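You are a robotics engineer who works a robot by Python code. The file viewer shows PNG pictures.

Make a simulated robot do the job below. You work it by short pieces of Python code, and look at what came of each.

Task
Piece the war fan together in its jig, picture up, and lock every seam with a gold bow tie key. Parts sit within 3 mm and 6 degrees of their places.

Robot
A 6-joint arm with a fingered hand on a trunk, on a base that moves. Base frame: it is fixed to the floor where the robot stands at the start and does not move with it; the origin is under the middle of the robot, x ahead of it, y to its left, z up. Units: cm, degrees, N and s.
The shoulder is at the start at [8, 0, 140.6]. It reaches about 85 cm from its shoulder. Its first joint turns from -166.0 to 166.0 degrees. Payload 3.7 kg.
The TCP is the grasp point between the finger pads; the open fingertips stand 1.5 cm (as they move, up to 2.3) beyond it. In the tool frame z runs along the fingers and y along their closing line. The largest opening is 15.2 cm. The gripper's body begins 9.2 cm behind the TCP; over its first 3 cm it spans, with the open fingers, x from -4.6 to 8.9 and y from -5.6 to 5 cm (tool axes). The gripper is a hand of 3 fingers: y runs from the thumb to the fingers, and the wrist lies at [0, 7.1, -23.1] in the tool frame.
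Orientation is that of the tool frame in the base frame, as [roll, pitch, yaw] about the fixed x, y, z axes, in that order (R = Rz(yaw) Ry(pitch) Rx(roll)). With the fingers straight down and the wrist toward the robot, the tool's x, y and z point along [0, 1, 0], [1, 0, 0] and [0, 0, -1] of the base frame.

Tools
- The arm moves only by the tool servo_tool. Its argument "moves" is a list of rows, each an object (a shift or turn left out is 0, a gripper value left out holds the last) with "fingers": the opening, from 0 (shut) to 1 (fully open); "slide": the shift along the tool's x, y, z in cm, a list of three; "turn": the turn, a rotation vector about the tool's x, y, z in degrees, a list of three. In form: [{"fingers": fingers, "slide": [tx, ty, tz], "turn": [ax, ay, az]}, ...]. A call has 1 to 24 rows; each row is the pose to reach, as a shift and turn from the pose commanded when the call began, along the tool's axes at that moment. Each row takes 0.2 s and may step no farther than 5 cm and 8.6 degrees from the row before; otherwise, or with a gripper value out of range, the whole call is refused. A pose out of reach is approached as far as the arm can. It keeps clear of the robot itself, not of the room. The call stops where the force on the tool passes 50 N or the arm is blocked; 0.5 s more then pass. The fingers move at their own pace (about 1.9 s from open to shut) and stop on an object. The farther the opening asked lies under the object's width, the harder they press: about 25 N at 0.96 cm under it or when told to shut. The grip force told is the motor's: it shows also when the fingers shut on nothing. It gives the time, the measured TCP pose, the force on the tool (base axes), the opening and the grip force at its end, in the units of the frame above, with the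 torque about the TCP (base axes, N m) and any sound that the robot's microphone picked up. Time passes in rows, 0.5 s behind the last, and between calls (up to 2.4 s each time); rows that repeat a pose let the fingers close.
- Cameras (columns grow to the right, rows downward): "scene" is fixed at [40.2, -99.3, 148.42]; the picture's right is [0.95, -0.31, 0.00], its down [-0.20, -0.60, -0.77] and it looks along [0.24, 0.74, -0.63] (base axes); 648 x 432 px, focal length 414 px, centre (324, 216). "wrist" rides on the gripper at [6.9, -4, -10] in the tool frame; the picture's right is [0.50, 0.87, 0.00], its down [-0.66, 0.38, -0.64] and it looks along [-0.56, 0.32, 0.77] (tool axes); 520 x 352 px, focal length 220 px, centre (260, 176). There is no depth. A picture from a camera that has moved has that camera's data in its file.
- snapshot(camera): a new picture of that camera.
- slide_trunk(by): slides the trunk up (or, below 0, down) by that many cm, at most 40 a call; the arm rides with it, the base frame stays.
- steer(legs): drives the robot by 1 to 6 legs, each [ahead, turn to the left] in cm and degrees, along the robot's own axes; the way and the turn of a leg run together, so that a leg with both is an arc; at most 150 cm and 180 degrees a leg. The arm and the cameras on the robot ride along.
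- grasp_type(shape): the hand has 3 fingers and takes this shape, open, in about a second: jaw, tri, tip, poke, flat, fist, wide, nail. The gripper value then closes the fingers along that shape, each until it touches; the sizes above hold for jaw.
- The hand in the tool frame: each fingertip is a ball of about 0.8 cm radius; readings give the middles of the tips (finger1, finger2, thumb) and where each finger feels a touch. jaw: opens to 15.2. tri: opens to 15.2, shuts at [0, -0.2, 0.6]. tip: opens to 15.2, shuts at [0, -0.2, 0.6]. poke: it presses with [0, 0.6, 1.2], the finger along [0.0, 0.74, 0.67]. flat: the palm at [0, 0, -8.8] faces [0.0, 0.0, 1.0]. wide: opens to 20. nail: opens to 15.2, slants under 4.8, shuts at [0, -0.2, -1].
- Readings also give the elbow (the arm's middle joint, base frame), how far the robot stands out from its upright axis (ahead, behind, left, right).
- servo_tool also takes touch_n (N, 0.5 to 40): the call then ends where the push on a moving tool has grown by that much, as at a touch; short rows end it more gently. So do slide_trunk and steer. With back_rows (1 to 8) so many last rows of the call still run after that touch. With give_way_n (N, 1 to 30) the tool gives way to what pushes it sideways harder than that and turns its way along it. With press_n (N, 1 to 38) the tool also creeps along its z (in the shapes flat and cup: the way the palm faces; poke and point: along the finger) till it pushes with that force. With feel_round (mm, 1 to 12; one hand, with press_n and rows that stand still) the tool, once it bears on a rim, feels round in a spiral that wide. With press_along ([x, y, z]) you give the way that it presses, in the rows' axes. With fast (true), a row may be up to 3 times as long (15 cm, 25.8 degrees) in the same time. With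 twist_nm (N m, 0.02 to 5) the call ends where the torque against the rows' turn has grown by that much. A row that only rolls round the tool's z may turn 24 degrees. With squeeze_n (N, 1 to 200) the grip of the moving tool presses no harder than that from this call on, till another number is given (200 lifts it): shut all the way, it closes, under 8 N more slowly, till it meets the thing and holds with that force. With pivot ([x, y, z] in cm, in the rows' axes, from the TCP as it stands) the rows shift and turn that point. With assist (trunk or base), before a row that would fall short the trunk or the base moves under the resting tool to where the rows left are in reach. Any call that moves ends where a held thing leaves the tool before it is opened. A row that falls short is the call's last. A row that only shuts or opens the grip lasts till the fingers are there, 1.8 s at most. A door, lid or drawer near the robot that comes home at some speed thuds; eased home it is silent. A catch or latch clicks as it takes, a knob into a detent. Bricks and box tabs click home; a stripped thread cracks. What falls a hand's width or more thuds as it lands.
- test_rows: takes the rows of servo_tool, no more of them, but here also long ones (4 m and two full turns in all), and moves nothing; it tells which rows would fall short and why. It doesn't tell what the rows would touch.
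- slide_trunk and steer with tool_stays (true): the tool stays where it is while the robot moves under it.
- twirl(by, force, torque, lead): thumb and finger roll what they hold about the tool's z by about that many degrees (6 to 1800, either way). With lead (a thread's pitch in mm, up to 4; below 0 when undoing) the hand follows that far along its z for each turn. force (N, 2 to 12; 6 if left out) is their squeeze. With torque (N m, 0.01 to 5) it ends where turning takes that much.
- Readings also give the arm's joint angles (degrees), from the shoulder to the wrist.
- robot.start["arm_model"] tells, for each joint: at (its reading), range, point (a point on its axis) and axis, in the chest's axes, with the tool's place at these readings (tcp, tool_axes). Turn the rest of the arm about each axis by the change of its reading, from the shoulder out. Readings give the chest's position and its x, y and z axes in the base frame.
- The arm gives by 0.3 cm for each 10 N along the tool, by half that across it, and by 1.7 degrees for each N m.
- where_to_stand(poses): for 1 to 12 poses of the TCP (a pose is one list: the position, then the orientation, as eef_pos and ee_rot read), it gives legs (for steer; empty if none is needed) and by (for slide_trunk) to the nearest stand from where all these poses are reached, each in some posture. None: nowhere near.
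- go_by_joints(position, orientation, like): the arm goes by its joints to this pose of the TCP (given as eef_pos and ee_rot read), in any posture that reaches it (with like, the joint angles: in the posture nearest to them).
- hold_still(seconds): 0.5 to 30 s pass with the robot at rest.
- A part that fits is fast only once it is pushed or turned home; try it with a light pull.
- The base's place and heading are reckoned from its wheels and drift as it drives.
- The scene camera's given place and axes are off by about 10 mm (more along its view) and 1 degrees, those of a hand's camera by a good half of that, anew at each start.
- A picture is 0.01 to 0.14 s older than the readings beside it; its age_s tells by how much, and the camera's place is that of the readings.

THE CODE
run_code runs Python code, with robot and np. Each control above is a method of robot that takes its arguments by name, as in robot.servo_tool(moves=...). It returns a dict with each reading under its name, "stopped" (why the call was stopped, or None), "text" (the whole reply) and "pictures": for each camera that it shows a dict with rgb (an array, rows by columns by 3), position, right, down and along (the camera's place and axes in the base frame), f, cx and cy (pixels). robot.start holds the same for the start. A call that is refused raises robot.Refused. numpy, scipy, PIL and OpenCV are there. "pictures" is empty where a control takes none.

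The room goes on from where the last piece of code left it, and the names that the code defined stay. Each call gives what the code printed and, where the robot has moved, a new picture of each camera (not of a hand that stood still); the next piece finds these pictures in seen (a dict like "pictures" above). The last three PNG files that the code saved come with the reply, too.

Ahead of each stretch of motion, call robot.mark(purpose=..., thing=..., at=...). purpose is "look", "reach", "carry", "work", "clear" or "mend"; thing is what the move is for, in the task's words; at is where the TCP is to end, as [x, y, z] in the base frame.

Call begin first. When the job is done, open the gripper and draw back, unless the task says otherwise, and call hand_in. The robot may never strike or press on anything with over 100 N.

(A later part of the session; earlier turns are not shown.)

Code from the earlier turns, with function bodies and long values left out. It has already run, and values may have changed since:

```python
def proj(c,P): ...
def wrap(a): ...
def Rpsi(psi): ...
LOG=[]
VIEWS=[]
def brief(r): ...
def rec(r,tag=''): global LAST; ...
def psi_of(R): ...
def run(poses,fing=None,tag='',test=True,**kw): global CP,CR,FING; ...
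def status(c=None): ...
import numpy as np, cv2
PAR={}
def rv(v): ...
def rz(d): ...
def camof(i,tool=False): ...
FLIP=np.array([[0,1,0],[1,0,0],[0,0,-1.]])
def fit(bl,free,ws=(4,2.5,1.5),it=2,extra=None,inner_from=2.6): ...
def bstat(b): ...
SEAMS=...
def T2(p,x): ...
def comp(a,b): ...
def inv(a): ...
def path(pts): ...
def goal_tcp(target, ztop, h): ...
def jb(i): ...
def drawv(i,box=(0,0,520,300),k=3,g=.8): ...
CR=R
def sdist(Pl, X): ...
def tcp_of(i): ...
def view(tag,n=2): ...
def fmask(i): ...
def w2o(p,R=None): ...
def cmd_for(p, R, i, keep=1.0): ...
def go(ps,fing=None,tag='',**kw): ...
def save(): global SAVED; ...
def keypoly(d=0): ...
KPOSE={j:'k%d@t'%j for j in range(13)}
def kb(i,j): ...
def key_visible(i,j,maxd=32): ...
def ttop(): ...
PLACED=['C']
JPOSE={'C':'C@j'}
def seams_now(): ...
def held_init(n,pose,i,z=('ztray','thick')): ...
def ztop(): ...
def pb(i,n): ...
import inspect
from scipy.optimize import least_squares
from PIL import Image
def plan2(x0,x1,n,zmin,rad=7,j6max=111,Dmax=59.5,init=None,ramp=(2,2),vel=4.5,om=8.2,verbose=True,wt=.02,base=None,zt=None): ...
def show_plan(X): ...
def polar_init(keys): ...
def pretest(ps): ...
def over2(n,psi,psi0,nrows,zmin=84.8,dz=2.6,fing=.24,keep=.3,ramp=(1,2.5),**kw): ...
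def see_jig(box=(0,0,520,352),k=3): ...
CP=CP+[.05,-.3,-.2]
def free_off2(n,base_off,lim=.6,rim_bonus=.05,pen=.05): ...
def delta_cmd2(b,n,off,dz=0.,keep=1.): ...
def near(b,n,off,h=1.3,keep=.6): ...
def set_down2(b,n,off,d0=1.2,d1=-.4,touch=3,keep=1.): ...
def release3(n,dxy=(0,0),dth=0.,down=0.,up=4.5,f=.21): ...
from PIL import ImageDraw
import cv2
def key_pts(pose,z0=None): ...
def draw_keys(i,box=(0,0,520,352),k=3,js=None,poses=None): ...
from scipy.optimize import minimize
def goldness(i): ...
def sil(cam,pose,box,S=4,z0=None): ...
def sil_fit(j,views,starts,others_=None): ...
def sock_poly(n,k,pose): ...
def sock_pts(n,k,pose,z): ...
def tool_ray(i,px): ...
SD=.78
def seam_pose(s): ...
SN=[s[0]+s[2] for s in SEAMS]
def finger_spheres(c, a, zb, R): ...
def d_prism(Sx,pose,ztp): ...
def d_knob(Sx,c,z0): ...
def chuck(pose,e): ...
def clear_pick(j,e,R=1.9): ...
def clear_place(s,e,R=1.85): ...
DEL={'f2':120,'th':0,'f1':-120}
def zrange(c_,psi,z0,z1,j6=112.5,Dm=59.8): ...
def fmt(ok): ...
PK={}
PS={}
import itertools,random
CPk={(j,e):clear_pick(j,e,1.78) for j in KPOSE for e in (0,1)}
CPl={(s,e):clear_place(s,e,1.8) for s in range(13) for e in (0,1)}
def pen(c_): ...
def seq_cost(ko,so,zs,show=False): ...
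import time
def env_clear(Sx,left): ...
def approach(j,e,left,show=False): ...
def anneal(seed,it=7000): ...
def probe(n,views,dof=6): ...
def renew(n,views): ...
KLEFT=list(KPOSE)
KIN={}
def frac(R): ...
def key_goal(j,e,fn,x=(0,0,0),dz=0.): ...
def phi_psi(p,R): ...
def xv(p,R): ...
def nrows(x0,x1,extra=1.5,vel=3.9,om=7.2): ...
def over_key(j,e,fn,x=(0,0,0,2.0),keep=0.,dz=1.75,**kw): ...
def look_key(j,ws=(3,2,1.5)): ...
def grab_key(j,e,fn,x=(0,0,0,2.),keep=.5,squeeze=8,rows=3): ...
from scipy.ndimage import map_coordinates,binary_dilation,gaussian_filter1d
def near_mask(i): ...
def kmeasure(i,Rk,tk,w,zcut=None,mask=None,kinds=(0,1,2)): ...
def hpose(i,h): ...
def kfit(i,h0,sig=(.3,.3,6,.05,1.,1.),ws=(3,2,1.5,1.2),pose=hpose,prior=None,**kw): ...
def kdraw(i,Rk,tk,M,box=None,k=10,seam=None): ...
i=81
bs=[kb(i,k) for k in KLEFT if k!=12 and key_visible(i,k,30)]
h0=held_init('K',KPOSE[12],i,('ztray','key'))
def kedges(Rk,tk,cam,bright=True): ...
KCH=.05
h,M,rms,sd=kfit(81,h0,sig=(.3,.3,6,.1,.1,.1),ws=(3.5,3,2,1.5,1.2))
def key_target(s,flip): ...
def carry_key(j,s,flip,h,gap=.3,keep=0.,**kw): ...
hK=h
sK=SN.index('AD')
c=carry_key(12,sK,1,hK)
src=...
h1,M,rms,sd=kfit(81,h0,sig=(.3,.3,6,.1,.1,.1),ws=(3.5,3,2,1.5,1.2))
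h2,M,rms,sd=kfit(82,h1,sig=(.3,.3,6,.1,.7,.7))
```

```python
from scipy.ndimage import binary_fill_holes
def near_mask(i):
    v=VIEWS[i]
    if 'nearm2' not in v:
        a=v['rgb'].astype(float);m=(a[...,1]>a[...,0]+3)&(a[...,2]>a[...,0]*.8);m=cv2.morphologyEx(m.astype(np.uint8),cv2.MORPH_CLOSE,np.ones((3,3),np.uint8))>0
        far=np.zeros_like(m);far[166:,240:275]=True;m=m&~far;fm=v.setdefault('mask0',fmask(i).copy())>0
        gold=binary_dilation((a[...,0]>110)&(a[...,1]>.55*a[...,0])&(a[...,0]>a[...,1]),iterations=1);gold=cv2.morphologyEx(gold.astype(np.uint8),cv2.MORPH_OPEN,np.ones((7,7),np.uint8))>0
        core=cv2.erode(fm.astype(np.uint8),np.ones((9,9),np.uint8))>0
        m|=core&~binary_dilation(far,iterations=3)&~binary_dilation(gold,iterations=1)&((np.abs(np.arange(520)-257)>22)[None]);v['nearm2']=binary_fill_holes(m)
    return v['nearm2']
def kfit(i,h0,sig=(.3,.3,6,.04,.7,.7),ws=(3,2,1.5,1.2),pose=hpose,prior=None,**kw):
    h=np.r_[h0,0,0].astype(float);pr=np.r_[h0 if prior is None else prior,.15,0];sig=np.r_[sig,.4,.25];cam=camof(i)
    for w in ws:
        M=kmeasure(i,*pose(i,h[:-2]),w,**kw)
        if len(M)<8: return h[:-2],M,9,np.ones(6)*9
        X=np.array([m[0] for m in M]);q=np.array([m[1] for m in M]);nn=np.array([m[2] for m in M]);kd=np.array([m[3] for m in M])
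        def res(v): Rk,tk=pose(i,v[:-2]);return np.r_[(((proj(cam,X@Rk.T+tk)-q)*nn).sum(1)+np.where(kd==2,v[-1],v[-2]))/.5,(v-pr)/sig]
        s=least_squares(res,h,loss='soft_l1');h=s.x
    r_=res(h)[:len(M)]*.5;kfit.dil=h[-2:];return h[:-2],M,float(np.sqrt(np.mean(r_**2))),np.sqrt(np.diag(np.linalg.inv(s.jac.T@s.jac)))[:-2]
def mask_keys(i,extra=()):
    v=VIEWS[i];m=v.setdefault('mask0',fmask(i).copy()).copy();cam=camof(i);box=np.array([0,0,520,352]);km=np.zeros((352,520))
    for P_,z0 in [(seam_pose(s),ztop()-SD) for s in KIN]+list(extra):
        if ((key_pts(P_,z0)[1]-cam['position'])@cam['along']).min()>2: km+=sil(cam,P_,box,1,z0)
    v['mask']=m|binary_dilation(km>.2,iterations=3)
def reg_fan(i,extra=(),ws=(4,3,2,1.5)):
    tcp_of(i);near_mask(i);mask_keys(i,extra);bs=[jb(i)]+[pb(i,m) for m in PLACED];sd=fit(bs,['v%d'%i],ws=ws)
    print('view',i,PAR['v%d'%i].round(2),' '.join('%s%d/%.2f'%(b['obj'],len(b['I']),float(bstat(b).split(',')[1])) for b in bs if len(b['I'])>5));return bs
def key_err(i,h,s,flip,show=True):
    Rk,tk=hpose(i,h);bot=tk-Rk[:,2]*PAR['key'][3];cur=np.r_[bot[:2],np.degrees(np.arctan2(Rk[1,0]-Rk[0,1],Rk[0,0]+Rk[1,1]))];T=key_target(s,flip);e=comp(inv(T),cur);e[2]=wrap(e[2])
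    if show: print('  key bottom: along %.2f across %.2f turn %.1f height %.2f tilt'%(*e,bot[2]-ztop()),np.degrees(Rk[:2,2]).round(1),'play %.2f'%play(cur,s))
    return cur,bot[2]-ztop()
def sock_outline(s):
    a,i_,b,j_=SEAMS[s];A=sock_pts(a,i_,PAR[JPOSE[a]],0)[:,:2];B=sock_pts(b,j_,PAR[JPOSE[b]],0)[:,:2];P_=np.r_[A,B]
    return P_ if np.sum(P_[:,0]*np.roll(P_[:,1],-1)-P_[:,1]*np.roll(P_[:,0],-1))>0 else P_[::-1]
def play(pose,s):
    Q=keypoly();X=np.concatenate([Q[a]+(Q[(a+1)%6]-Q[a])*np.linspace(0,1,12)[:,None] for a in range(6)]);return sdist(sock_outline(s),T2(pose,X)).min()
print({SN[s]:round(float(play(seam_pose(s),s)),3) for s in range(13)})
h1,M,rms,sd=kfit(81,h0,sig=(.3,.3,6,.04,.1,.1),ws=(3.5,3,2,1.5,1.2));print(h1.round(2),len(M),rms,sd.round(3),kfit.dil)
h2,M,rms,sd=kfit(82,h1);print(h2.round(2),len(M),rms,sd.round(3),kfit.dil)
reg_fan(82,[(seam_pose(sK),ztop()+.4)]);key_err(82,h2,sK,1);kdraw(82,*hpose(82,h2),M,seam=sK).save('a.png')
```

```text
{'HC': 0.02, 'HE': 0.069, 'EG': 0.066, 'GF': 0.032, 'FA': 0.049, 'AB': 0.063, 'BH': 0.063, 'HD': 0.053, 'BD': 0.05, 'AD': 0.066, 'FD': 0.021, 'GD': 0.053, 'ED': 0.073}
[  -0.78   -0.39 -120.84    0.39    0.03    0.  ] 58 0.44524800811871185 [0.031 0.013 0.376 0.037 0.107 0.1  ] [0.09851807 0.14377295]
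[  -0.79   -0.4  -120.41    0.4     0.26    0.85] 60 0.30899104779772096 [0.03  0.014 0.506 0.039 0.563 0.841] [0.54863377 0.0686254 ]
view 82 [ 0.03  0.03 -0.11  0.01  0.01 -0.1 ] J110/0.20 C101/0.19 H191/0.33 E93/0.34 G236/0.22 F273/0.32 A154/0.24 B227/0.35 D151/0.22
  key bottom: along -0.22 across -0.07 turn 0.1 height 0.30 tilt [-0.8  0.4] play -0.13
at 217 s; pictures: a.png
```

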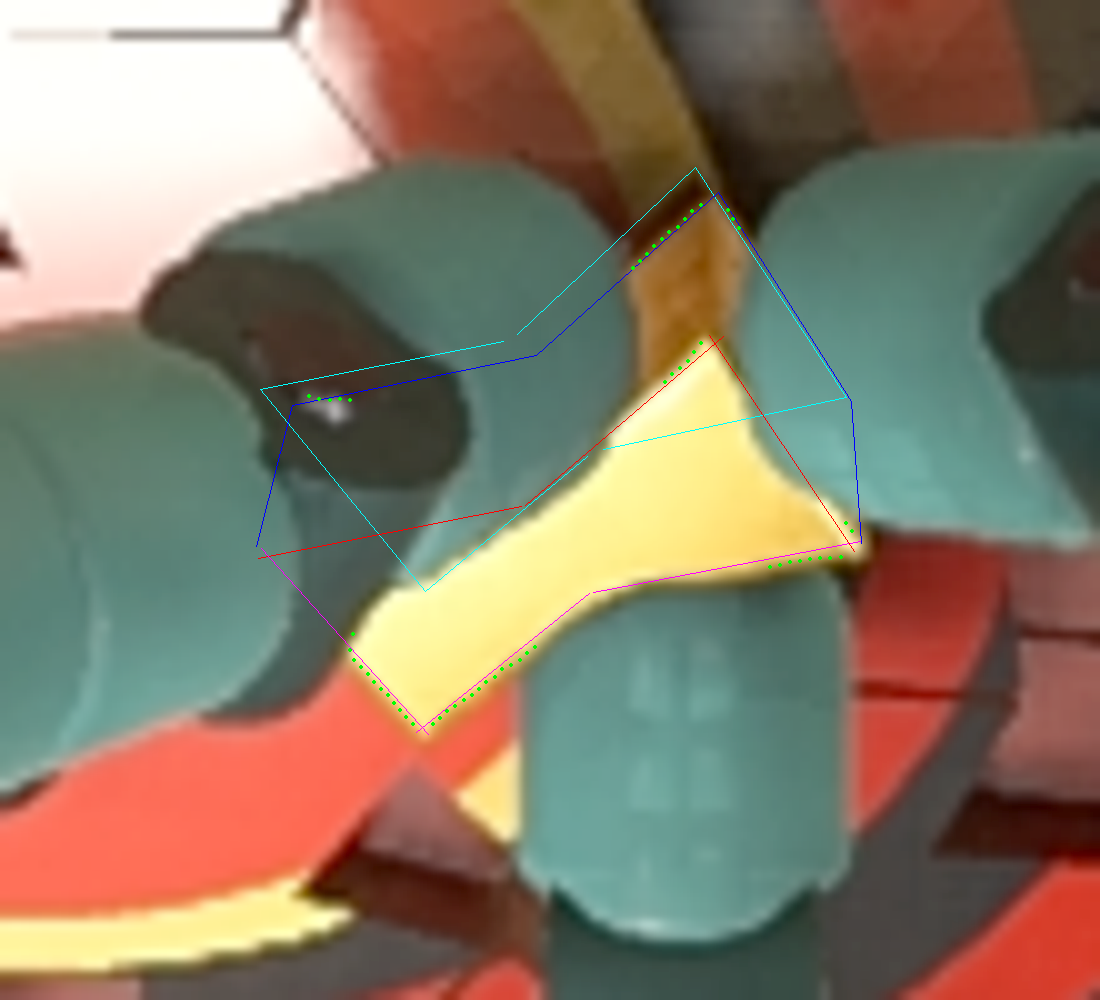

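```python
cm={}
for tag,r_ in LOG:
    if 'cmd' in r_: cm[round(r_['time'],2)]=r_['cmd']
prev=None
for i in range(43,len(VIEWS)):
    v=VIEWS[i];t=round(v['read']['time'],2)
    if t not in cm or 'v%d'%i not in PAR: continue
    cp,cr=cm[t];tt,Rt=tcp_of(i);p,R=w2o(tt,Rt)
    if np.isnan(cp[2]): cp=cp.copy();cp[2]=p[2]
    e=cp-p;st=cp-prev if prev is not None else e*0;prev=cp
    print(i,v['tag'].ljust(8),'step',st.round(2),'cmd-true',e.round(2),'yaw %.2f'%wrap(psi_of(cr)-psi_of(R)),'| read-true',(np.array(v['read']['eef_pos'])-p).round(2),'cam-true',(v['T'][0]-p).round(2))
```

```text
43 low      step [-0.  0. -0.] cmd-true [-0.01  0.02 -0.05] yaw -0.08 | read-true [-0.   -0.03  0.02] cam-true [-0.01  0.09 -0.04]
44 hoverG   step [ 8.65 -1.47 -4.46] cmd-true [0.05 0.12 0.02] yaw 0.03 | read-true [-0.11 -0.16 -0.09] cam-true [ 0.05  0.08 -0.07]
45 setG     step [0. 0. 0.] cmd-true [-0.23 -0.06  1.69] yaw 0.59 | read-true [-0.08 -0.07 -0.01] cam-true [ 0.07 -0.   -0.06]
46 slideG   step [-0.    0.58 -1.72] cmd-true [-0.08  0.12 -0.02] yaw 0.09 | read-true [ 0.01 -0.04 -0.05] cam-true [-0.04  0.03 -0.04]
47 clearG   step [-0.04  0.09  6.52] cmd-true [ 0.1  -0.02 -0.  ] yaw 0.01 | read-true [ 0.04 -0.14 -0.01] cam-true [-0.04 -0.03 -0.03]
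48 overF    step [-26.45 -59.8   -4.89] cmd-true [0.06 0.05 0.06] yaw -0.25 | read-true [-0.13  0.03  0.04] cam-true [-0.08 -0.03 -0.04]
50 closeF   step [ 0.15  0.08 -2.64] cmd-true [-0.1   0.09  0.07] yaw -0.12 | read-true [-0.08  0.07  0.12] cam-true [0.03 0.07 0.07]
51 hoverF   step [25.95 48.78  2.85] cmd-true [-0.03  0.2   0.3 ] yaw -0.14 | read-true [-0.23 -0.1   0.08] cam-true [-0.05  0.08  0.01]
52 setF     step [ 0.02  0.2  -1.85] cmd-true [-0.07  0.13 -0.03] yaw -0.14 | read-true [-0.14  0.07  0.02] cam-true [ 0.05 -0.04 -0.01]
53 slideF   step [0.4  0.23 0.03] cmd-true [-0.05  0.11  0.02] yaw -0.00 | read-true [-0.12 -0.03 -0.04] cam-true [ 0.04 -0.02  0.01]
54 clearF   step [0.  0.  4.5] cmd-true [-0.07  0.2   0.09] yaw -0.09 | read-true [-0.22 -0.08  0.15] cam-true [-0.05 -0.07 -0.04]
55 high     step [ 0.    0.   24.08] cmd-true [-0.1   0.19  0.33] yaw -0.06 | read-true [-0.17 -0.13 -0.02] cam-true [ 0.03  0.   -0.01]
56 overA    step [-35.99 -20.92 -26.86] cmd-true [0.01 0.44 0.23] yaw 0.09 | read-true [-0.04 -0.05 -0.02] cam-true [0.05 0.01 0.  ]
58 closeA   step [ 0.08  0.42 -2.71] cmd-true [-0.03  0.44  0.1 ] yaw -0.11 | read-true [-0.11  0.07 -0.01] cam-true [-0.01  0.06  0.05]
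59 hoverA   step [27.36 13.58  2.73] cmd-true [ 0.11  0.02 -0.19] yaw -0.33 | read-true [-0.1   0.02  0.05] cam-true [-0.04 -0.02 -0.  ]
60 nearA    step [ 0.18  0.15 -0.47] cmd-true [-0.04  0.05 -0.15] yaw 0.05 | read-true [-0.14  0.08 -0.05] cam-true [-0.03  0.05 -0.01]
61 setA     step [0. 0. 0.] cmd-true [0.08 0.03 1.24] yaw -0.46 | read-true [-0.1  -0.05  0.09] cam-true [ 0.04  0.05 -0.05]
62 slideA   step [ 0.05 -0.07 -1.31] cmd-true [ 0.13 -0.09 -0.07] yaw -0.06 | read-true [-0.09 -0.06  0.09] cam-true [ 0.    0.06 -0.03]
63 slideA   step [ 0.15 -0.17  0.  ] cmd-true [ 0.11 -0.1  -0.05] yaw 0.10 | read-true [-0.04 -0.04 -0.05] cam-true [ 0.15 -0.03  0.08]
64 clearA   step [-0.02  0.04  4.54] cmd-true [ 0.04 -0.01 -0.15] yaw -0.11 | read-true [-0.01 -0.08 -0.02] cam-true [-0.05  0.18 -0.  ]
65 high     step [0.   0.   4.93] cmd-true [ 0.02 -0.   -0.18] yaw -0.11 | read-true [ 0.04 -0.03  0.06] cam-true [ 0.04  0.08 -0.02]
66 overB    step [ -8.77 -16.37  -7.8 ] cmd-true [ 0.01 -0.02 -0.01] yaw 0.02 | read-true [-0.11 -0.11  0.01] cam-true [ 0.02 -0.03 -0.01]
68 closeB   step [ 0.16  0.12 -2.7 ] cmd-true [ 0.03  0.01 -0.02] yaw -0.10 | read-true [-0.02  0.02 -0.01] cam-true [0. 0. 0.]
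69 hoverB   step [-1.22 21.66  2.9 ] cmd-true [0.08 0.01 0.15] yaw 0.22 | read-true [-0.07  0.07  0.03] cam-true [-0.05 -0.12  0.02]
70 nearB    step [ 0.02 -0.11 -0.45] cmd-true [-0.01  0.03  0.05] yaw 0.04 | read-true [-0.08  0.05 -0.05] cam-true [0.02 0.   0.04]
71 setB     step [0. 0. 0.] cmd-true [0.05 0.04 1.38] yaw -0.02 | read-true [-0.07 -0.04  0.01] cam-true [ 0.04 -0.08  0.09]
72 clearB   step [ 0.75 -1.46  3.65] cmd-true [0.21 0.07 0.02] yaw -0.04 | read-true [-0.03  0.09 -0.06] cam-true [-0.01 -0.23 -0.03]
73 overD    step [ -4.92 -34.46  -3.4 ] cmd-true [ 0.06  0.02 -0.09] yaw -0.02 | read-true [-0.08 -0.17  0.  ] cam-true [ 0.08 -0.03 -0.03]
75 closeD   step [ 0.12 -0.03 -2.81] cmd-true [ 0.04  0.01 -0.16] yaw 0.05 | read-true [-0.09 -0.08 -0.12] cam-true [ 0. -0.  0.]
76 hoverD   step [12.63 41.62  2.94] cmd-true [-0.03  0.06  0.1 ] yaw -0.07 | read-true [ 0.04 -0.13 -0.05] cam-true [-0.04  0.03 -0.05]
77 nearD    step [-0.11  0.01 -0.4 ] cmd-true [ 0.06 -0.03 -0.02] yaw 0.04 | read-true [ 0.01 -0.13 -0.01] cam-true [-0.04 -0.12 -0.05]
78 setD     step [0. 0. 0.] cmd-true [-0.11  0.02  1.37] yaw 0.04 | read-true [-0.04 -0.02 -0.04] cam-true [-0.1   0.01 -0.01]
79 clearD   step [ 0.04 -0.09  6.  ] cmd-true [-0.08  0.12 -0.02] yaw -0.02 | read-true [-0.03 -0.11  0.03] cam-true [-0.04 -0.1   0.03]
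80 overK12  step [-20.39 -34.53  -5.84] cmd-true [ 0.1   0.16 -0.1 ] yaw -0.23 | read-true [-0.19  0.15 -0.02] cam-true [-0.14  0.16 -0.15]
81 closeK12 step [ 0.07  0.02 -1.8 ] cmd-true [ 0.    0.16 -0.2 ] yaw -0.06 | read-true [-0.08  0.08 -0.08] cam-true [-0.14  0.1  -0.11]
82 hoverK12 step [21.03 28.84  2.74] cmd-true [-0.09  0.22 -0.05] yaw 0.20 | read-true [-0.11 -0.04  0.01] cam-true [-0.03 -0.03  0.11]
at 217 s; pictures: none, as the robot has not moved
```

```python
EAV=np.array([-.04,.13,-.04,0.])
def off_now(i):
    p,R=w2o(*tcp_of(i));return np.r_[CP-p,wrap(psi_of(CR)-psi_of(R))]
def cmd2(pw,Rw,i,k=.7):
    e=off_now(i);e=k*e+(1-k)*EAV;p,R=w2o(pw,Rw);return p+e[:3],Rpsi(psi_of(R)+e[3])
def note_off(i,w=.4):
    global EAV
    EAV=EAV*(1-w)+w*off_now(i)
def key_cmd(i,h,s,flip,height,k=.7,bias=(0,0,0)):
    cur,hz=key_err(i,h,s,flip,False);T=comp(key_target(s,flip),np.array(bias,float));Rz=rz(wrap(T[2]-cur[2]));t,Rt=tcp_of(i)
    pw=np.r_[T[:2],0]+Rz@np.r_[t[:2]-cur[:2],0];pw[2]=t[2]-hz+height;return cmd2(pw,Rz@Rt,i,k)
def see_key(tag,h,s,flip,hz=0.,zcut=None,**kw):
    c=view(tag);i=c['i'];c['tips']=np.array(LAST['fingertips']);reg_fan(i,[(seam_pose(s),ztop()+hz)],ws=(3,2,1.5))
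    h2,M,rms,sd=kfit(i,h,zcut=zcut,**kw);print('  held',h2.round(2),len(M),round(rms,2),kfit.dil.round(2));cur,z=key_err(i,h2,s,flip);kdraw(i,*hpose(i,h2),M,seam=s,k=8).save('a.png');return c,h2,z
def insert_key(h,s,flip,touch=2.,bias=(0,0,0),k=.7):
    global CP,CR
    i=len(VIEWS)-1;p,R=key_cmd(i,h,s,flip,0,k,bias);eo=off_now(i);deep=h[3]+PAR['key'][3]-1.4
    n=int(np.ceil((deep+.1+.18)/.17));r=run(path([(p+[0,0,.18],R,2),(p-[0,0,deep+.1],R,n)]),tag='insK',touch_n=touch)
    c,h2,z=see_key('insK',h,s,flip,zcut=ztop()+.1)
    if r['stopped']: CR=R;CP=np.r_[p[:2],w2o(*tcp_of(c['i']))[0][2]+eo[2]]
    brief(r);print(r.get('touch'));return h2,z
hK,zK=insert_key(h2,sK,1)
```

```text
STOPPED stopped in row 7: the force on the tool changed by as much as was asked; the commanded pose now lies on the row's line, as far along as the tool got
view 83 [ 0.03 -0.07 -0.07 -0.03 -0.06  0.06] J110/0.16 C86/0.20 H192/0.36 E102/0.22 G239/0.20 F270/0.40 A148/0.61 B231/0.36 D135/0.99
  held [  -0.79   -0.4  -120.96    0.4     0.06    0.82] 42 0.39 [0.68 0.  ]
  key bottom: along 0.18 across 0.02 turn -0.5 height -0.40 tilt [-0.6  0.5] play -0.09
t 219.0 pos [92.37, 1.52, 82.4] rot [-179.9, 0.0, -52.0] F [0.1, 0.2, 0.1] T [-0.02, -0.01, -0.01] w 0.87 gf 7.8 stop stopped in row 7: the force on the tool changed by as much as was asked; the commanded pose now lies on the row's line, as far along as the tool got
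  tips [[1.11, 0.62, 0.66], [-1.2, 0.72, 0.62], [-0.04, -1.17, 0.54]] q [9.3, 33.9, 0.0, 54.9, 32.6, -63.7, 123.3] chest [31.46, 6.19, 135.89]
[[0.58, 0.27, 0.51], [-0.81, 0.29, 0.71], [-0.12, -0.66, 0.74]]
at 219 s; pictures: scene, wrist, a.png
```

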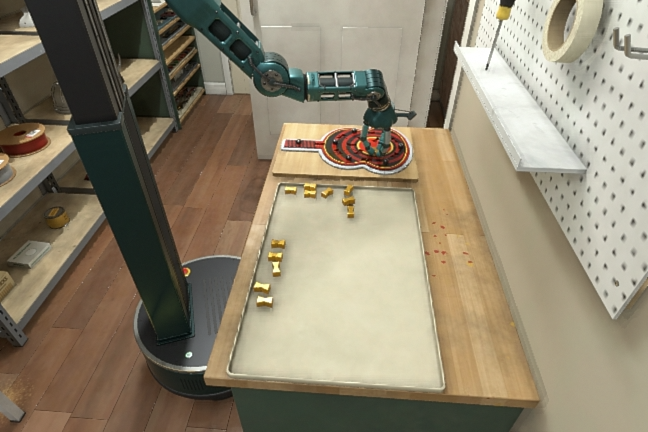

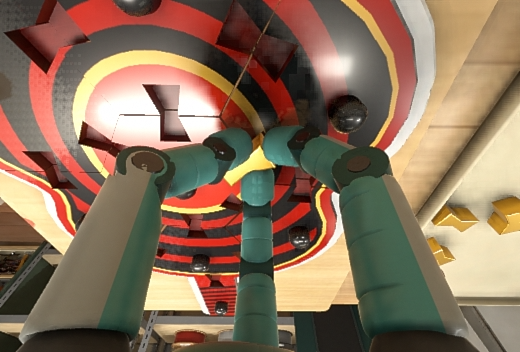

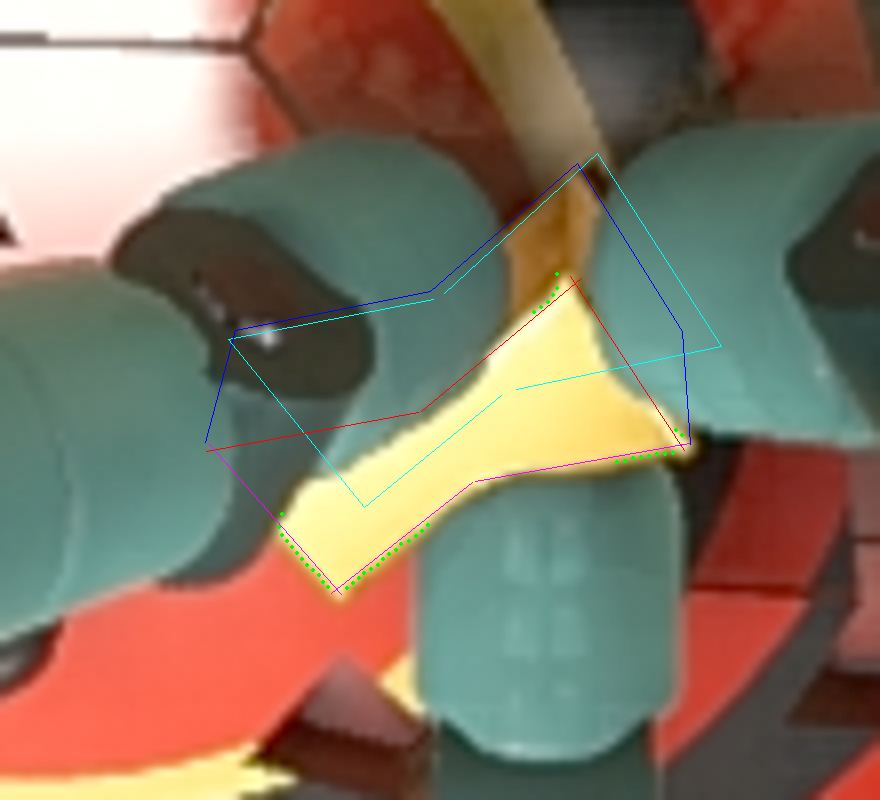

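```python
i=83;fit([jb(i)]+[pb(i,m) for m in 'CHGB'],['v83'],ws=(2,1.5));print(PAR['v83'].round(2),off_now(83).round(2))
for n in PLACED: probe(n,[83],3)
drawv(83,(0,0,440,300),3).save('a.png')
```

```text
[ 0.03 -0.06 -0.07 -0.05 -0.03  0.06] [-0.04  0.   -0.05  0.06]
C [ 0.   -0.01  0.19] +- [0.03 0.05 0.6 ] ['83/C:n86,0.16']
H [ 0.   -0.01  0.02] +- [0.01 0.02 0.23] ['83/H:n190,0.34']
E [0.01 0.01 0.04] +- [0.02 0.03 0.4 ] ['83/E:n104,0.25']
G [ 0.   -0.   -0.01] +- [0.01 0.01 0.09] ['83/G:n239,0.19']
F [0.01 0.   0.08] +- [0.   0.01 0.06] ['83/F:n268,0.28']
A [-0.01  0.04 -0.2 ] +- [0.01 0.01 0.11] ['83/A:n142,0.21']
B [-0.01 -0.   -0.12] +- [0.01 0.01 0.14] ['83/B:n232,0.31']
D [-0.01  0.12  0.23] +- [0.01 0.01 0.15] ['83/D:n155,0.18']
at 219 s; pictures: a.png
```

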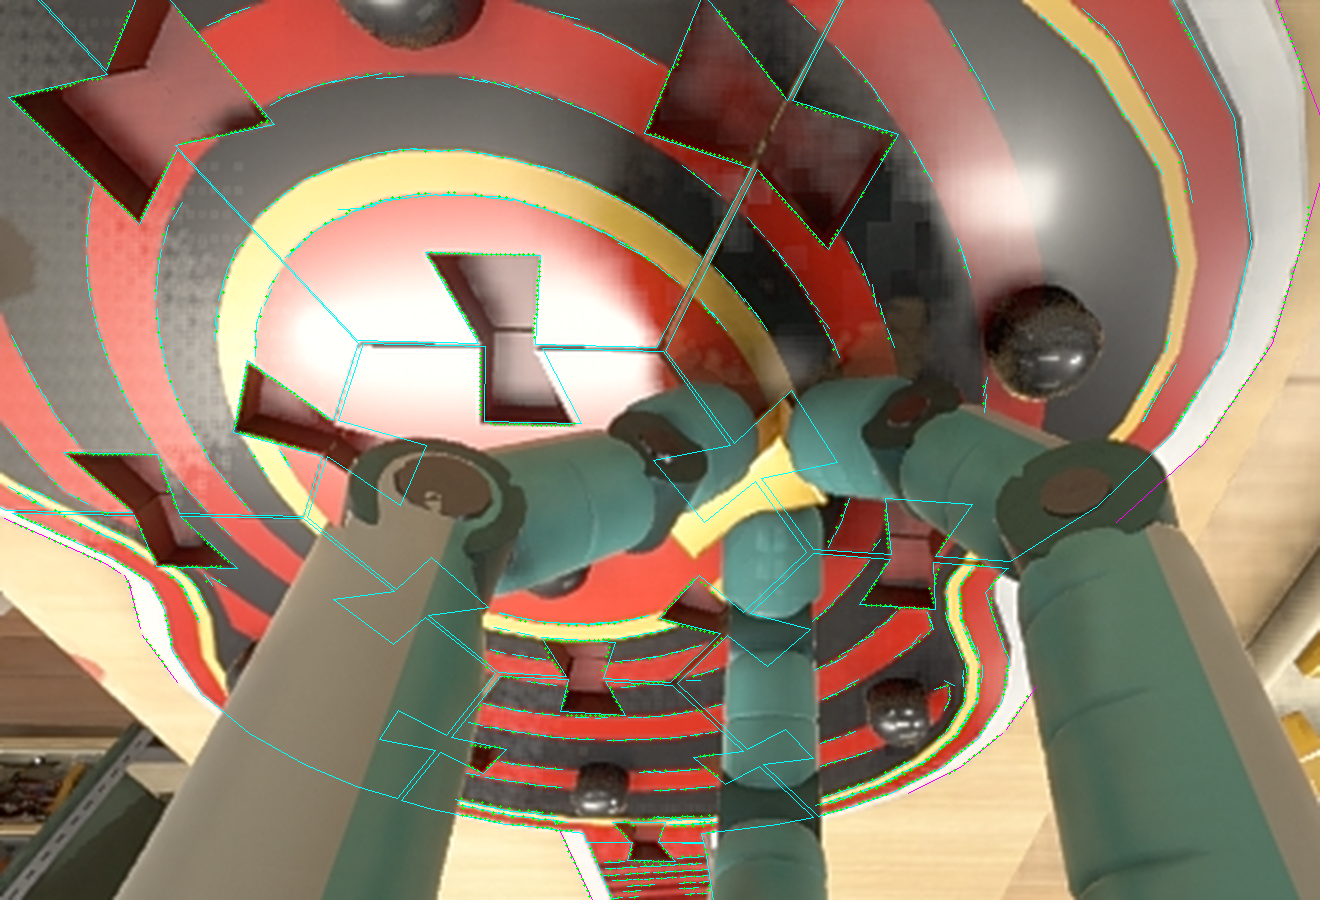

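```python
for n in 'DA': renew(n,[83])
def best_key(s):
    p0=seam_pose(s);s_=minimize(lambda x:-play(comp(p0,x*[1,1,20]),s),np.zeros(3),method='Nelder-Mead',options=dict(xatol=.003,fatol=.001,initial_simplex=np.r_[[[0,0,0]],np.eye(3)*.04]));return s_.x*[1,1,20],-s_.fun
seams_now();print({SN[s]:round(float(best_key(s)[1]),3) for s in range(13)});key_err(83,hK,sK,1)
```

```text
seams (gap,shear,angle): HC[ 0.02 -0.06 -0.23] HE[0.16 0.01 0.03] EG[ 0.07  0.   -0.31] GF[ 0.03 -0.05 -0.1 ] FA[ 0.06 -0.02  1.04] AB[ 0.15 -0.04 -0.81] BH[ 0.16 -0.02  0.05] HD[ 0.1  -0.13 -0.19] BD[ 0.22 -0.15  0.07] AD[ 0.2   0.01 -1.14] FD[ 0.13  0.01 -0.04] GD[0.03 0.08 0.12] ED[-0.01  0.01  0.03]
off place: C[-0.02 -0.05 -0.18] H[-0.05 -0.01  0.02] E[0.   0.05 0.07] G[-0.01  0.04  0.04] F[ 0.01  0.11 -0.09] A[0.1  0.06 0.96] B[ 0.01 -0.07  0.01] D[-0.04  0.13  0.04]
{'HC': 0.043, 'HE': 0.069, 'EG': 0.068, 'GF': 0.05, 'FA': 0.055, 'AB': 0.058, 'BH': 0.064, 'HD': 0.035, 'BD': 0.012, 'AD': 0.059, 'FD': 0.075, 'GD': 0.047, 'ED': 0.027}
  key bottom: along 0.11 across 0.03 turn -0.4 height -0.40 tilt [-0.6  0.5] play -0.02
at 219 s; pictures: none, as the robot has not moved
```

```python
def release_key(s,dxy=(0,0),down=0.,up=4.2,R=1.85):
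    p0=CP+[dxy[0],dxy[1],-down];robot.mark(purpose='clear',thing='gold bow tie key',at=list(p0+[0,0,up]));f_=frac(R)
    pre=[(p0,CR)] if np.linalg.norm(p0-CP)>.03 else []
    r=run(pre+[(p0+[0,0,z],CR) for z in (0,.03,.3,1.5,(1.5+up)/2+.4,up)],fing=[None]*len(pre)+[f_]*6,tag='clearK');KIN[s]=len(VIEWS);c=view('clearK');status(c);return c
def wkpose(i,v): return rv([v[4],v[5],0])@rz(v[2]),np.array([v[0],v[1],v[3]])
def seated(s,i=None,draw=True):
    i=len(VIEWS)-1 if i is None else i;P_=seam_pose(s);v0=np.r_[P_,ztop()-SD+PAR['key'][3],0,0];R_=[]
    for dz in (0,.2,.4):
        v,M,rms,sd=kfit(i,v0+[0,0,0,dz,0,0],sig=(.04,.04,1.5,.5,1.5,1.5),ws=(2,1.5,1.2),pose=wkpose,prior=v0,zcut=ztop()+.15);R_.append((len(M)/(rms+.3),v,M,rms,sd))
    _,v,M,rms,sd=max(R_,key=lambda x:x[0]);e=comp(inv(P_),v[:3]);print(' ',SN[s],'key off',e.round(2),'top over fan %.2f +-%.2f'%(v[3]-ztop(),sd[3]),'tilt',v[4:].round(1),len(M),round(rms,2))
    if draw: kdraw(i,*wkpose(i,v),M,seam=s,k=8).save('a.png')
    return v
T=key_target(sK,1);d=-.1*np.array([np.cos(np.radians(T[2])),np.sin(np.radians(T[2]))])
c=release_key(sK,d,down=.05);reg_fan(c['i']);v=seated(sK)
```

```text
t 221.6 pos [92.22, 1.6, 86.59] rot [-179.9, -0.1, -52.0] F [0.5, 0.4, 0.0] T [0.02, 0.0, 0.01] w 2.1 gf 0.1 stop None
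  tips [[1.64, 0.9, 0.59], [-1.71, 0.97, 0.64], [0.04, -1.94, 0.58]] q [9.2, 33.0, 0.0, 65.7, 30.4, -72.0, 128.9] chest [31.47, 6.19, 135.9]
  view 84 camTCP [92.08  1.7  86.65] [-179.92    0.09  -51.92] cmd [92.27  1.5  86.48] [180.     0.   -51.98]
view 84 [ 0.12 -0.   -0.11 -0.08 -0.09 -0.09] J143/0.17 C121/0.14 H219/0.33 E61/0.29 G259/0.29 F207/0.23 A211/0.17 B188/0.32 D174/0.28
  AD key off [ 0.02 -0.05  0.56] top over fan 0.75 +-0.12 tilt [-2.6 -0. ] 87 0.35
at 222 s; pictures: scene, wrist, a.png
```

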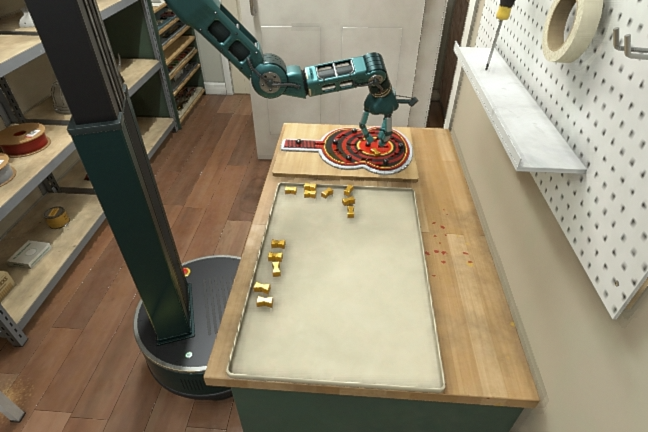

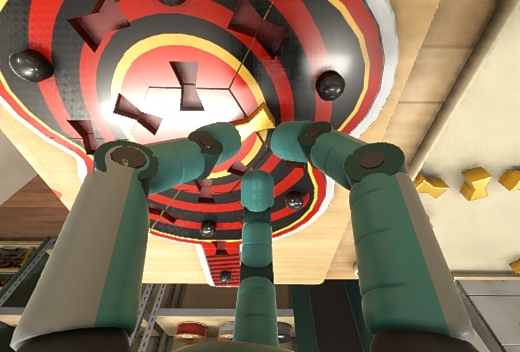

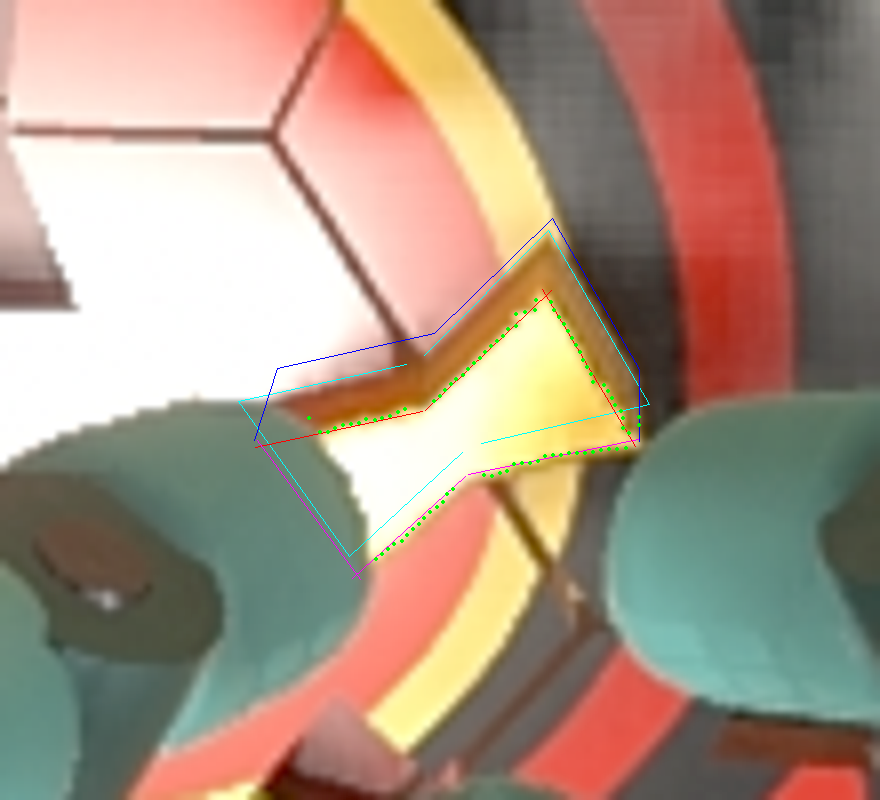

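```python
i=84;P_=seam_pose(sK);t,Rt=tcp_of(i);pw=np.r_[P_[:2],ztop()+.79+1.4];p,R=cmd2(pw,Rt,i)
robot.mark(purpose='work',thing='gold bow tie key',at=list(p))
r=run(path([(p+[0,0,.7],R,3),(p-[0,0,.6],R,7)]),fing=0.,tag='pressK',touch_n=7);brief(r);print(r['text'])
c=view('pressK');i=c['i'];reg_fan(i,ws=(3,2,1.5));print('tips bottom over fan',round(tcp_of(i)[0][2]-1.4-ztop(),2))
```

```text
STOPPED stopped in row 8: the force on the tool changed by as much as was asked; the commanded pose now lies on the row's line, as far along as the tool got
t 224.3 pos [92.24, 2.13, 83.36] rot [-179.9, -0.1, -52.0] F [1.0, 0.8, 2.6] T [0.02, -0.03, -0.03] w 0.01 gf 7.9 stop stopped in row 8: the force on the tool changed by as much as was asked; the commanded pose now lies on the row's line, as far along as the tool got
  tips [[0.64, 0.34, 0.67], [-0.67, 0.39, 0.79], [0.04, -0.74, 0.71]] q [8.6, 33.2, 0.0, 58.1, 31.7, -65.5, 125.4] chest [31.43, 6.2, 135.89]
time: 224.3
eef_pos: [92.24, 2.13, 83.36]
ee_rot: [-179.9, -0.1, -52.0]
wrist_force: [1.0, 0.8, 2.6]
torque: [0.02, -0.03, -0.03]
gripper_width: 0.01
grip_force: 7.9
shape: tip
fingertips: [[0.64, 0.34, 0.67], [-0.67, 0.39, 0.79], [0.04, -0.74, 0.71]]
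joint angles: [8.6, 33.2, 0.0, 58.1, 31.7, -65.5, 125.4]
elbow: [60.79, 2.24, 109.48]
joints allow a turn about the tool's z of: [30.0, -40.0]
trunk travel left (down, up): [-71.9, 12.1]
robot x, y, heading: [31.45, 6.49, -1.2]
stands out: [71.3, 26.8, 30.4, 30.4]
chest position: [31.43, 6.2, 135.89]
chest axes: [[0.9998, -0.0221, 0.0003], [0.0221, 0.9998, 0.0], [-0.0003, 0.0, 1.0]]
stopped in row 8: the force on the tool changed by as much as was asked; the commanded pose now lies on the row's line, as far along as the tool got
view 85 [ 0.1  -0.18  0.03 -0.08 -0.02 -0.04] J123/0.17 C75/0.17 H162/0.36 E104/0.25 G257/0.22 F233/0.26 A156/0.19 B151/0.32 D154/0.28
tips bottom over fan 1.09
at 224 s; pictures: scene, wrist
```

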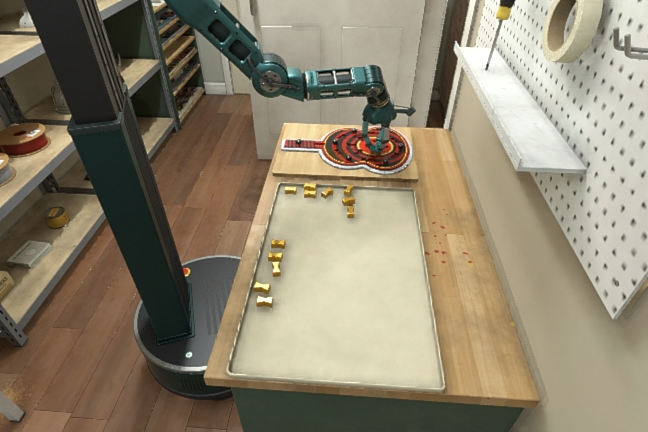

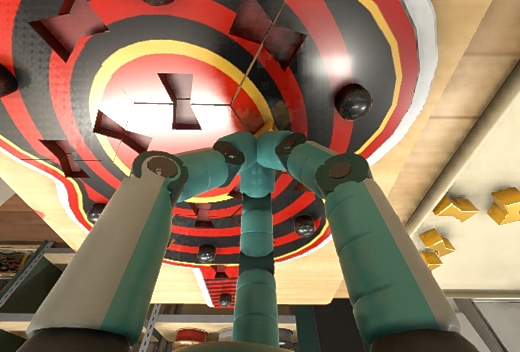

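```python
CP=np.r_[p[:2],w2o(*tcp_of(i))[0][2]-.12];CR=R
r=run([(CP,CR)]*5,tag='pressK',press_n=12);brief(r);print([l for l in r['text'].split('\n')[-4:]],r.get('touch'))
c=view('pressK2');i=c['i'];reg_fan(i,ws=(3,2,1.5));tz=np.mean(np.array(r['fingertips'])[:,2]);print('ball centres over fan',round(tcp_of(i)[0][2]-tz-ztop(),2),'before',round(tcp_of(i-1)[0][2]-.72-ztop(),2))
```

```text
t 225.5 pos [92.26, 2.11, 83.34] rot [-179.6, -0.3, -52.0] F [-1.6, 0.5, 13.0] T [-0.01, 0.07, 0.04] w 0.01 gf 7.6 stop None
  tips [[0.64, 0.34, 0.67], [-0.67, 0.39, 0.79], [-0.07, -0.67, 0.62]] q [8.7, 33.5, 0.0, 57.4, 31.9, -64.9, 125.0] chest [31.21, 6.22, 135.91]
['robot x, y, heading: [31.45, 6.49, -1.2]', 'stands out: [71.2, 26.8, 30.4, 30.4]', 'chest position: [31.21, 6.22, 135.91]', 'chest axes: [[0.9998, -0.0221, 0.0018], [0.0221, 0.9998, -0.0001], [-0.0018, 0.0001, 1.0]]'] None
view 86 [-0.05  0.05  0.1  -0.08 -0.05  0.04] J125/0.16 C76/0.14 H163/0.32 E108/0.26 G259/0.24 F237/0.25 A177/0.22 B159/0.30 D156/0.51
ball centres over fan 1.77 before 1.77
at 226 s; pictures: scene, wrist
```

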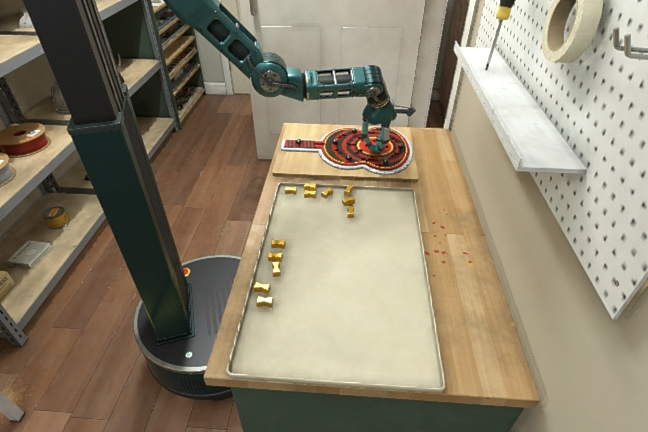

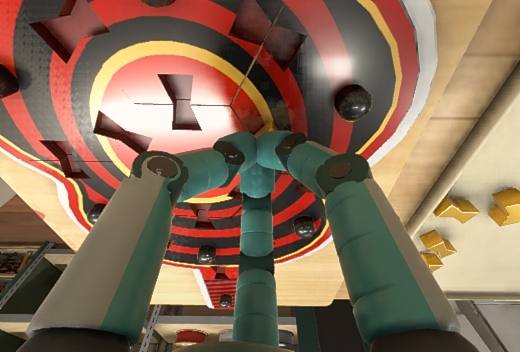

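```python
print('tip touch on handle: ball centre over top',round(tcp_of(5)[0][2]-ttop()-.58,2),round(tcp_of(6)[0][2]-ttop()-.58,2))
robot.mark(purpose='clear',thing='gold bow tie key',at=list(CP+[0,0,3.6]))
r=run([(CP+[0,0,z],CR) for z in (.6,2.2,3.6)],fing=[None,frac(2.),frac(2.)],tag='clearK');c=view('clearK2');i=c['i'];status(c);reg_fan(i)
e=off_now(i);print(e.round(2));CP=CP-[0,0,e[2]-EAV[2]]
for n in PLACED: probe(n,[i],3)
v=seated(sK)
```

```text
tip touch on handle: ball centre over top 0.94 1.03
t 226.8 pos [92.0, 2.04, 86.12] rot [-179.8, -0.1, -52.0] F [-0.7, 0.1, 0.1] T [-0.03, -0.01, -0.03] w 2.4 gf 0.0 stop None
  tips [[1.68, 0.98, 0.52], [-1.77, 0.97, 0.66], [-0.07, -1.97, 0.56]] q [8.8, 32.5, 0.0, 65.7, 30.3, -71.4, 129.0] chest [31.52, 6.27, 135.85]
  view 87 camTCP [92.1   2.09 86.11] [-179.91   -0.08  -52.03] cmd [92.23  2.25 86.78] [180.     0.   -51.99]
view 87 [-0.05 -0.02  0.05  0.03 -0.04 -0.02] J145/0.18 C110/0.14 H215/0.28 E67/0.19 G265/0.29 F195/0.21 A212/0.21 B192/0.29 D186/0.38
[0.18 0.17 0.62 0.06]
C [ 0.01 -0.    0.01] +- [0.02 0.04 0.45] ['87/C:n110,0.12']
H [-0. -0. -0.] +- [0.01 0.02 0.22] ['87/H:n215,0.29']
E [ 0.01  0.01 -0.09] +- [0.03 0.02 0.22] ['87/E:n66,0.19']
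G [-0.01  0.01  0.08] +- [0.01 0.01 0.11] ['87/G:n266,0.28']
F [0.   0.01 0.07] +- [0.01 0.01 0.09] ['87/F:n195,0.19']
A [-0.   -0.   -0.01] +- [0.01 0.01 0.13] ['87/A:n212,0.18']
B [-0.01 -0.    0.09] +- [0.01 0.01 0.2 ] ['87/B:n193,0.29']
D [ 0.02 -0.02 -0.02] +- [0.01 0.01 0.15] ['87/D:n185,0.30']
  AD key off [ 0.1  -0.03  0.04] top over fan 0.78 +-0.09 tilt [ 0.4 -0.6] 101 0.29
at 227 s; pictures: scene, wrist, a.png
```

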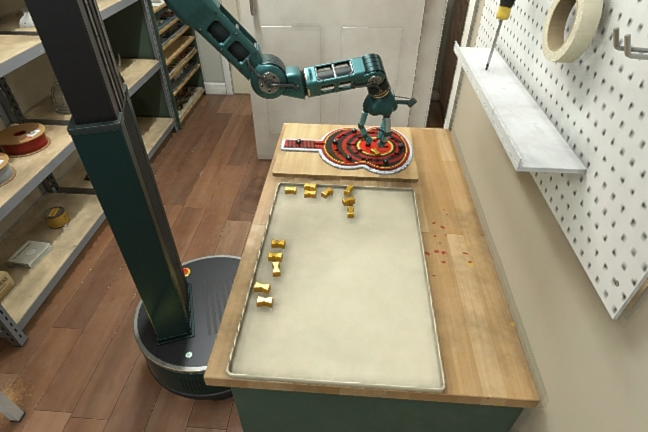

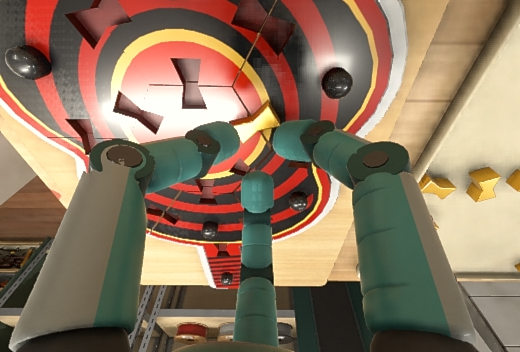

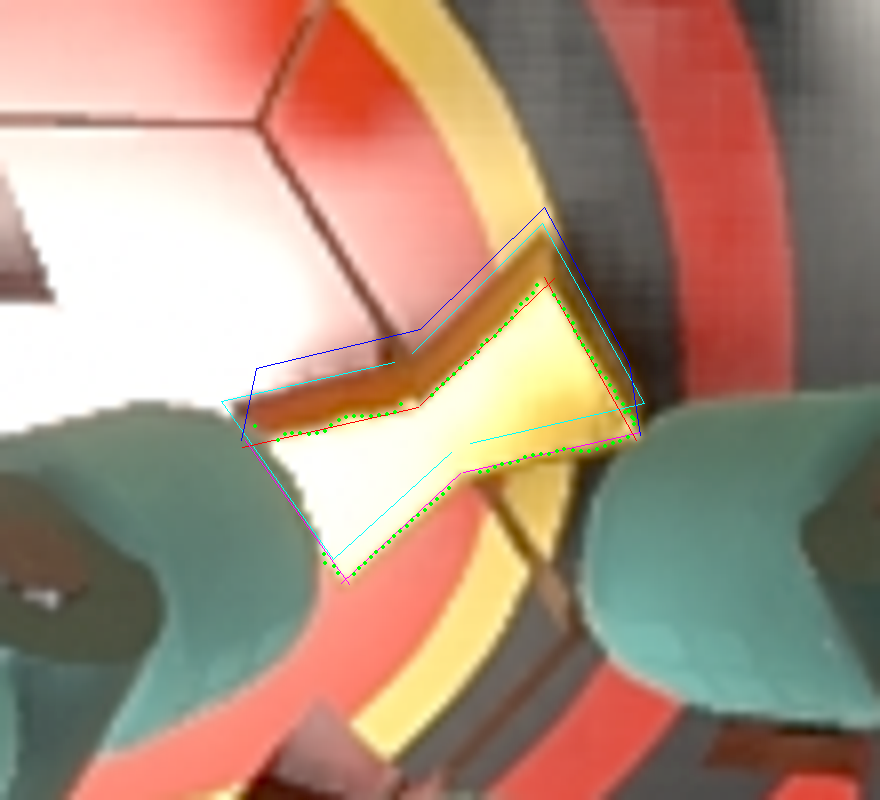

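```python
renew('D',[87]);save()
def seq_cost(ko,so,zs,start=None):
    left=set(KLEFT);done={SN[s] for s in KIN};best={PH0:(0,[])}
    for j,s,z in zip(ko,so,zs):
        left.discard(j);zi=int(z-104);nb={};ex=3*(SN[s] in('BD','HD') and 'ED' not in done)
        for e in (0,1):
            c1=pen(min([1]+[v for k,v in CPk[j,e].items() if k=='wall' or k in left]))
            for fn in DEL:
                ph,ok=PK[j,e,fn]
                if not ok[max(zi-1,0):zi+1].all(): continue
                for e2 in (0,1):
                    p2,ok2=PS[s,e2,fn]
                    if not ok2[zi:zi+1].all(): continue
                    c2=pen(min(v for k,v in CPl[s,e2].items() if len(k)==1 or k in done))+(.7 if not ok2[zi-1:zi+2].all() else 0)
                    dd=lambda a,b:abs(a-b)/60 if a*b>0 else (360-abs(a)-abs(b))/60+1
                    c3=c1+c2+(fn!='f2')*.3+dd(ph,p2)+(3 if ph*p2<0 else 0)+ex
                    for pp,(c0,h) in best.items():
                        t=c0+c3+dd(pp,ph)
                        if p2 not in nb or t<nb[p2][0]: nb[p2]=(t,h+[(j,e,fn,ph,SN[s],e2,p2,int(z),round(float(c1),1),round(float(c2),1))])
        if not nb: nb={pp:(c0+60,h+[(j,None,None,None,SN[s],None,None,int(z))]) for pp,(c0,h) in best.items()}
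        best=nb;done.add(SN[s])
    t,h=min(best.values(),key=lambda x:x[0]);return t,h
def anneal(seed,it=7000,z1=136):
    rnd=random.Random(seed);ko=list(KLEFT);so=[s for s in range(13) if s not in KIN];n=len(ko);rnd.shuffle(ko);rnd.shuffle(so);z=[z1,124,n//2];mk=lambda z:[z[0]]*z[2]+[z[1]]*(n-z[2])
    c0,h=seq_cost(ko,so,mk(z));bst=(c0,h)
    for t in range(it):
        T_=3*(1-t/it)**2+.03;k2,s2,z2=ko[:],so[:],z[:];m=rnd.random();a,b=rnd.sample(range(n),2)
        if m<.25: k2[a],k2[b]=k2[b],k2[a]
        elif m<.55: s2[a],s2[b]=s2[b],s2[a]
        elif m<.88: k2.insert(b,k2.pop(a));s2.insert(b,s2.pop(a))
        elif m<.93: z2[1]=rnd.randint(120,125)
        else: z2[2]=min(n,max(0,z2[2]+rnd.choice((-1,1))))
        c1,h1=seq_cost(k2,s2,mk(z2))
        if c1<c0 or rnd.random()<np.exp((c0-c1)/T_):
            ko,so,z,c0=k2,s2,z2,c1
            if c1<bst[0]: bst=(c1,h1)
    return bst
PH0=43;CPk[7,0]=CPk[7,1]={5:.2,6:-1,8:.5}
t0=time.time();RES=[]
while time.time()-t0<55: RES.append(anneal(len(RES),12000))
RES.sort(key=lambda x:x[0]);print([round(float(r_[0]),1) for r_ in RES])
for r_ in RES[:3]:
    print(round(r_[0],1))
    for x in r_[1]: print('  ',x)
```

```text
[27.1, 27.1, 30.1, 30.1, 31.1]
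27.1
   (8, 0, 'th', 54, 'GD', 0, 28, 136, 0.0, 0.7)
   (6, 0, 'th', 9, 'HE', 1, 17, 136, 1.4, 0.0)
   (5, 0, 'th', 9, 'BH', 1, 94, 136, 0.0, 0.0)
   (9, 1, 'th', -105, 'HC', 0, -31, 136, 0.0, 0.0)
   (7, 1, 'f1', -65, 'AB', 1, -80, 136, 0.0, 0.0)
   (4, 0, 'f2', -77, 'ED', 0, -35, 136, 0.0, 0.8)
   (11, 1, 'th', -72, 'EG', 1, -31, 125, 0.0, 0.0)
   (1, 0, 'f2', -70, 'GF', 0, -29, 125, 0.0, 0.0)
   (2, 0, 'th', -26, 'FD', 0, -20, 125, 0.0, 0.0)
   (10, 1, 'f1', -21, 'BD', 0, -25, 125, 0.0, 0.0)
   (0, 0, 'f2', -62, 'HD', 0, 28, 125, 0.0, 0.0)
   (3, 0, 'th', 48, 'FA', 0, 43, 125, 0.0, 0.0)
27.1
   (8, 0, 'th', 54, 'GD', 0, 28, 136, 0.0, 0.7)
   (6, 0, 'th', 9, 'HE', 1, 17, 136, 1.4, 0.0)
   (5, 0, 'th', 9, 'BH', 1, 94, 136, 0.0, 0.0)
   (9, 1, 'th', -105, 'HC', 0, -31, 136, 0.0, 0.0)
   (7, 1, 'f1', -65, 'AB', 1, -80, 136, 0.0, 0.0)
   (4, 0, 'f2', -77, 'ED', 0, -35, 136, 0.0, 0.8)
   (1, 0, 'f2', -70, 'GF', 0, -29, 123, 0.0, 0.0)
   (2, 0, 'th', -26, 'FD', 0, -20, 123, 0.0, 0.0)
   (10, 1, 'f1', -21, 'BD', 0, -25, 123, 0.0, 0.0)
   (11, 1, 'th', -72, 'EG', 1, -31, 123, 0.0, 0.0)
   (0, 0, 'f2', -62, 'HD', 0, 28, 123, 0.0, 0.0)
   (3, 0, 'th', 48, 'FA', 0, 43, 123, 0.0, 0.0)
30.1
   (1, 0, 'th', 50, 'HC', 0, -31, 136, 0.0, 0.0)
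   (8, 0, 'f2', -66, 'ED', 0, -35, 136, 0.0, 0.8)
   (0, 0, 'f2', -62, 'BH', 1, -26, 136, 0.0, 0.0)
   (2, 0, 'th', -26, 'FD', 0, -20, 136, 0.0, 0.7)
   (3, 0, 'f2', -72, 'BD', 0, 95, 136, 0.0, 0.0)
   (10, 1, 'f2', 99, 'EG', 0, 28, 136, 0.0, 0.0)
   (6, 0, 'th', 9, 'HE', 1, 17, 136, 1.4, 0.0)
   (5, 0, 'th', 9, 'GD', 0, 28, 136, 0.0, 0.7)
   (11, 1, 'f1', 48, 'HD', 1, 90, 136, 0.0, 0.0)
   (7, 1, 'f2', 55, 'AB', 1, 40, 136, 0.0, 0.0)
   (4, 0, 'th', 43, 'FA', 0, 43, 124, 0.0, 0.0)
   (9, 1, 'f1', 15, 'GF', 1, 32, 124, 0.0, 0.5)
at 227 s; pictures: none, as the robot has not moved
```

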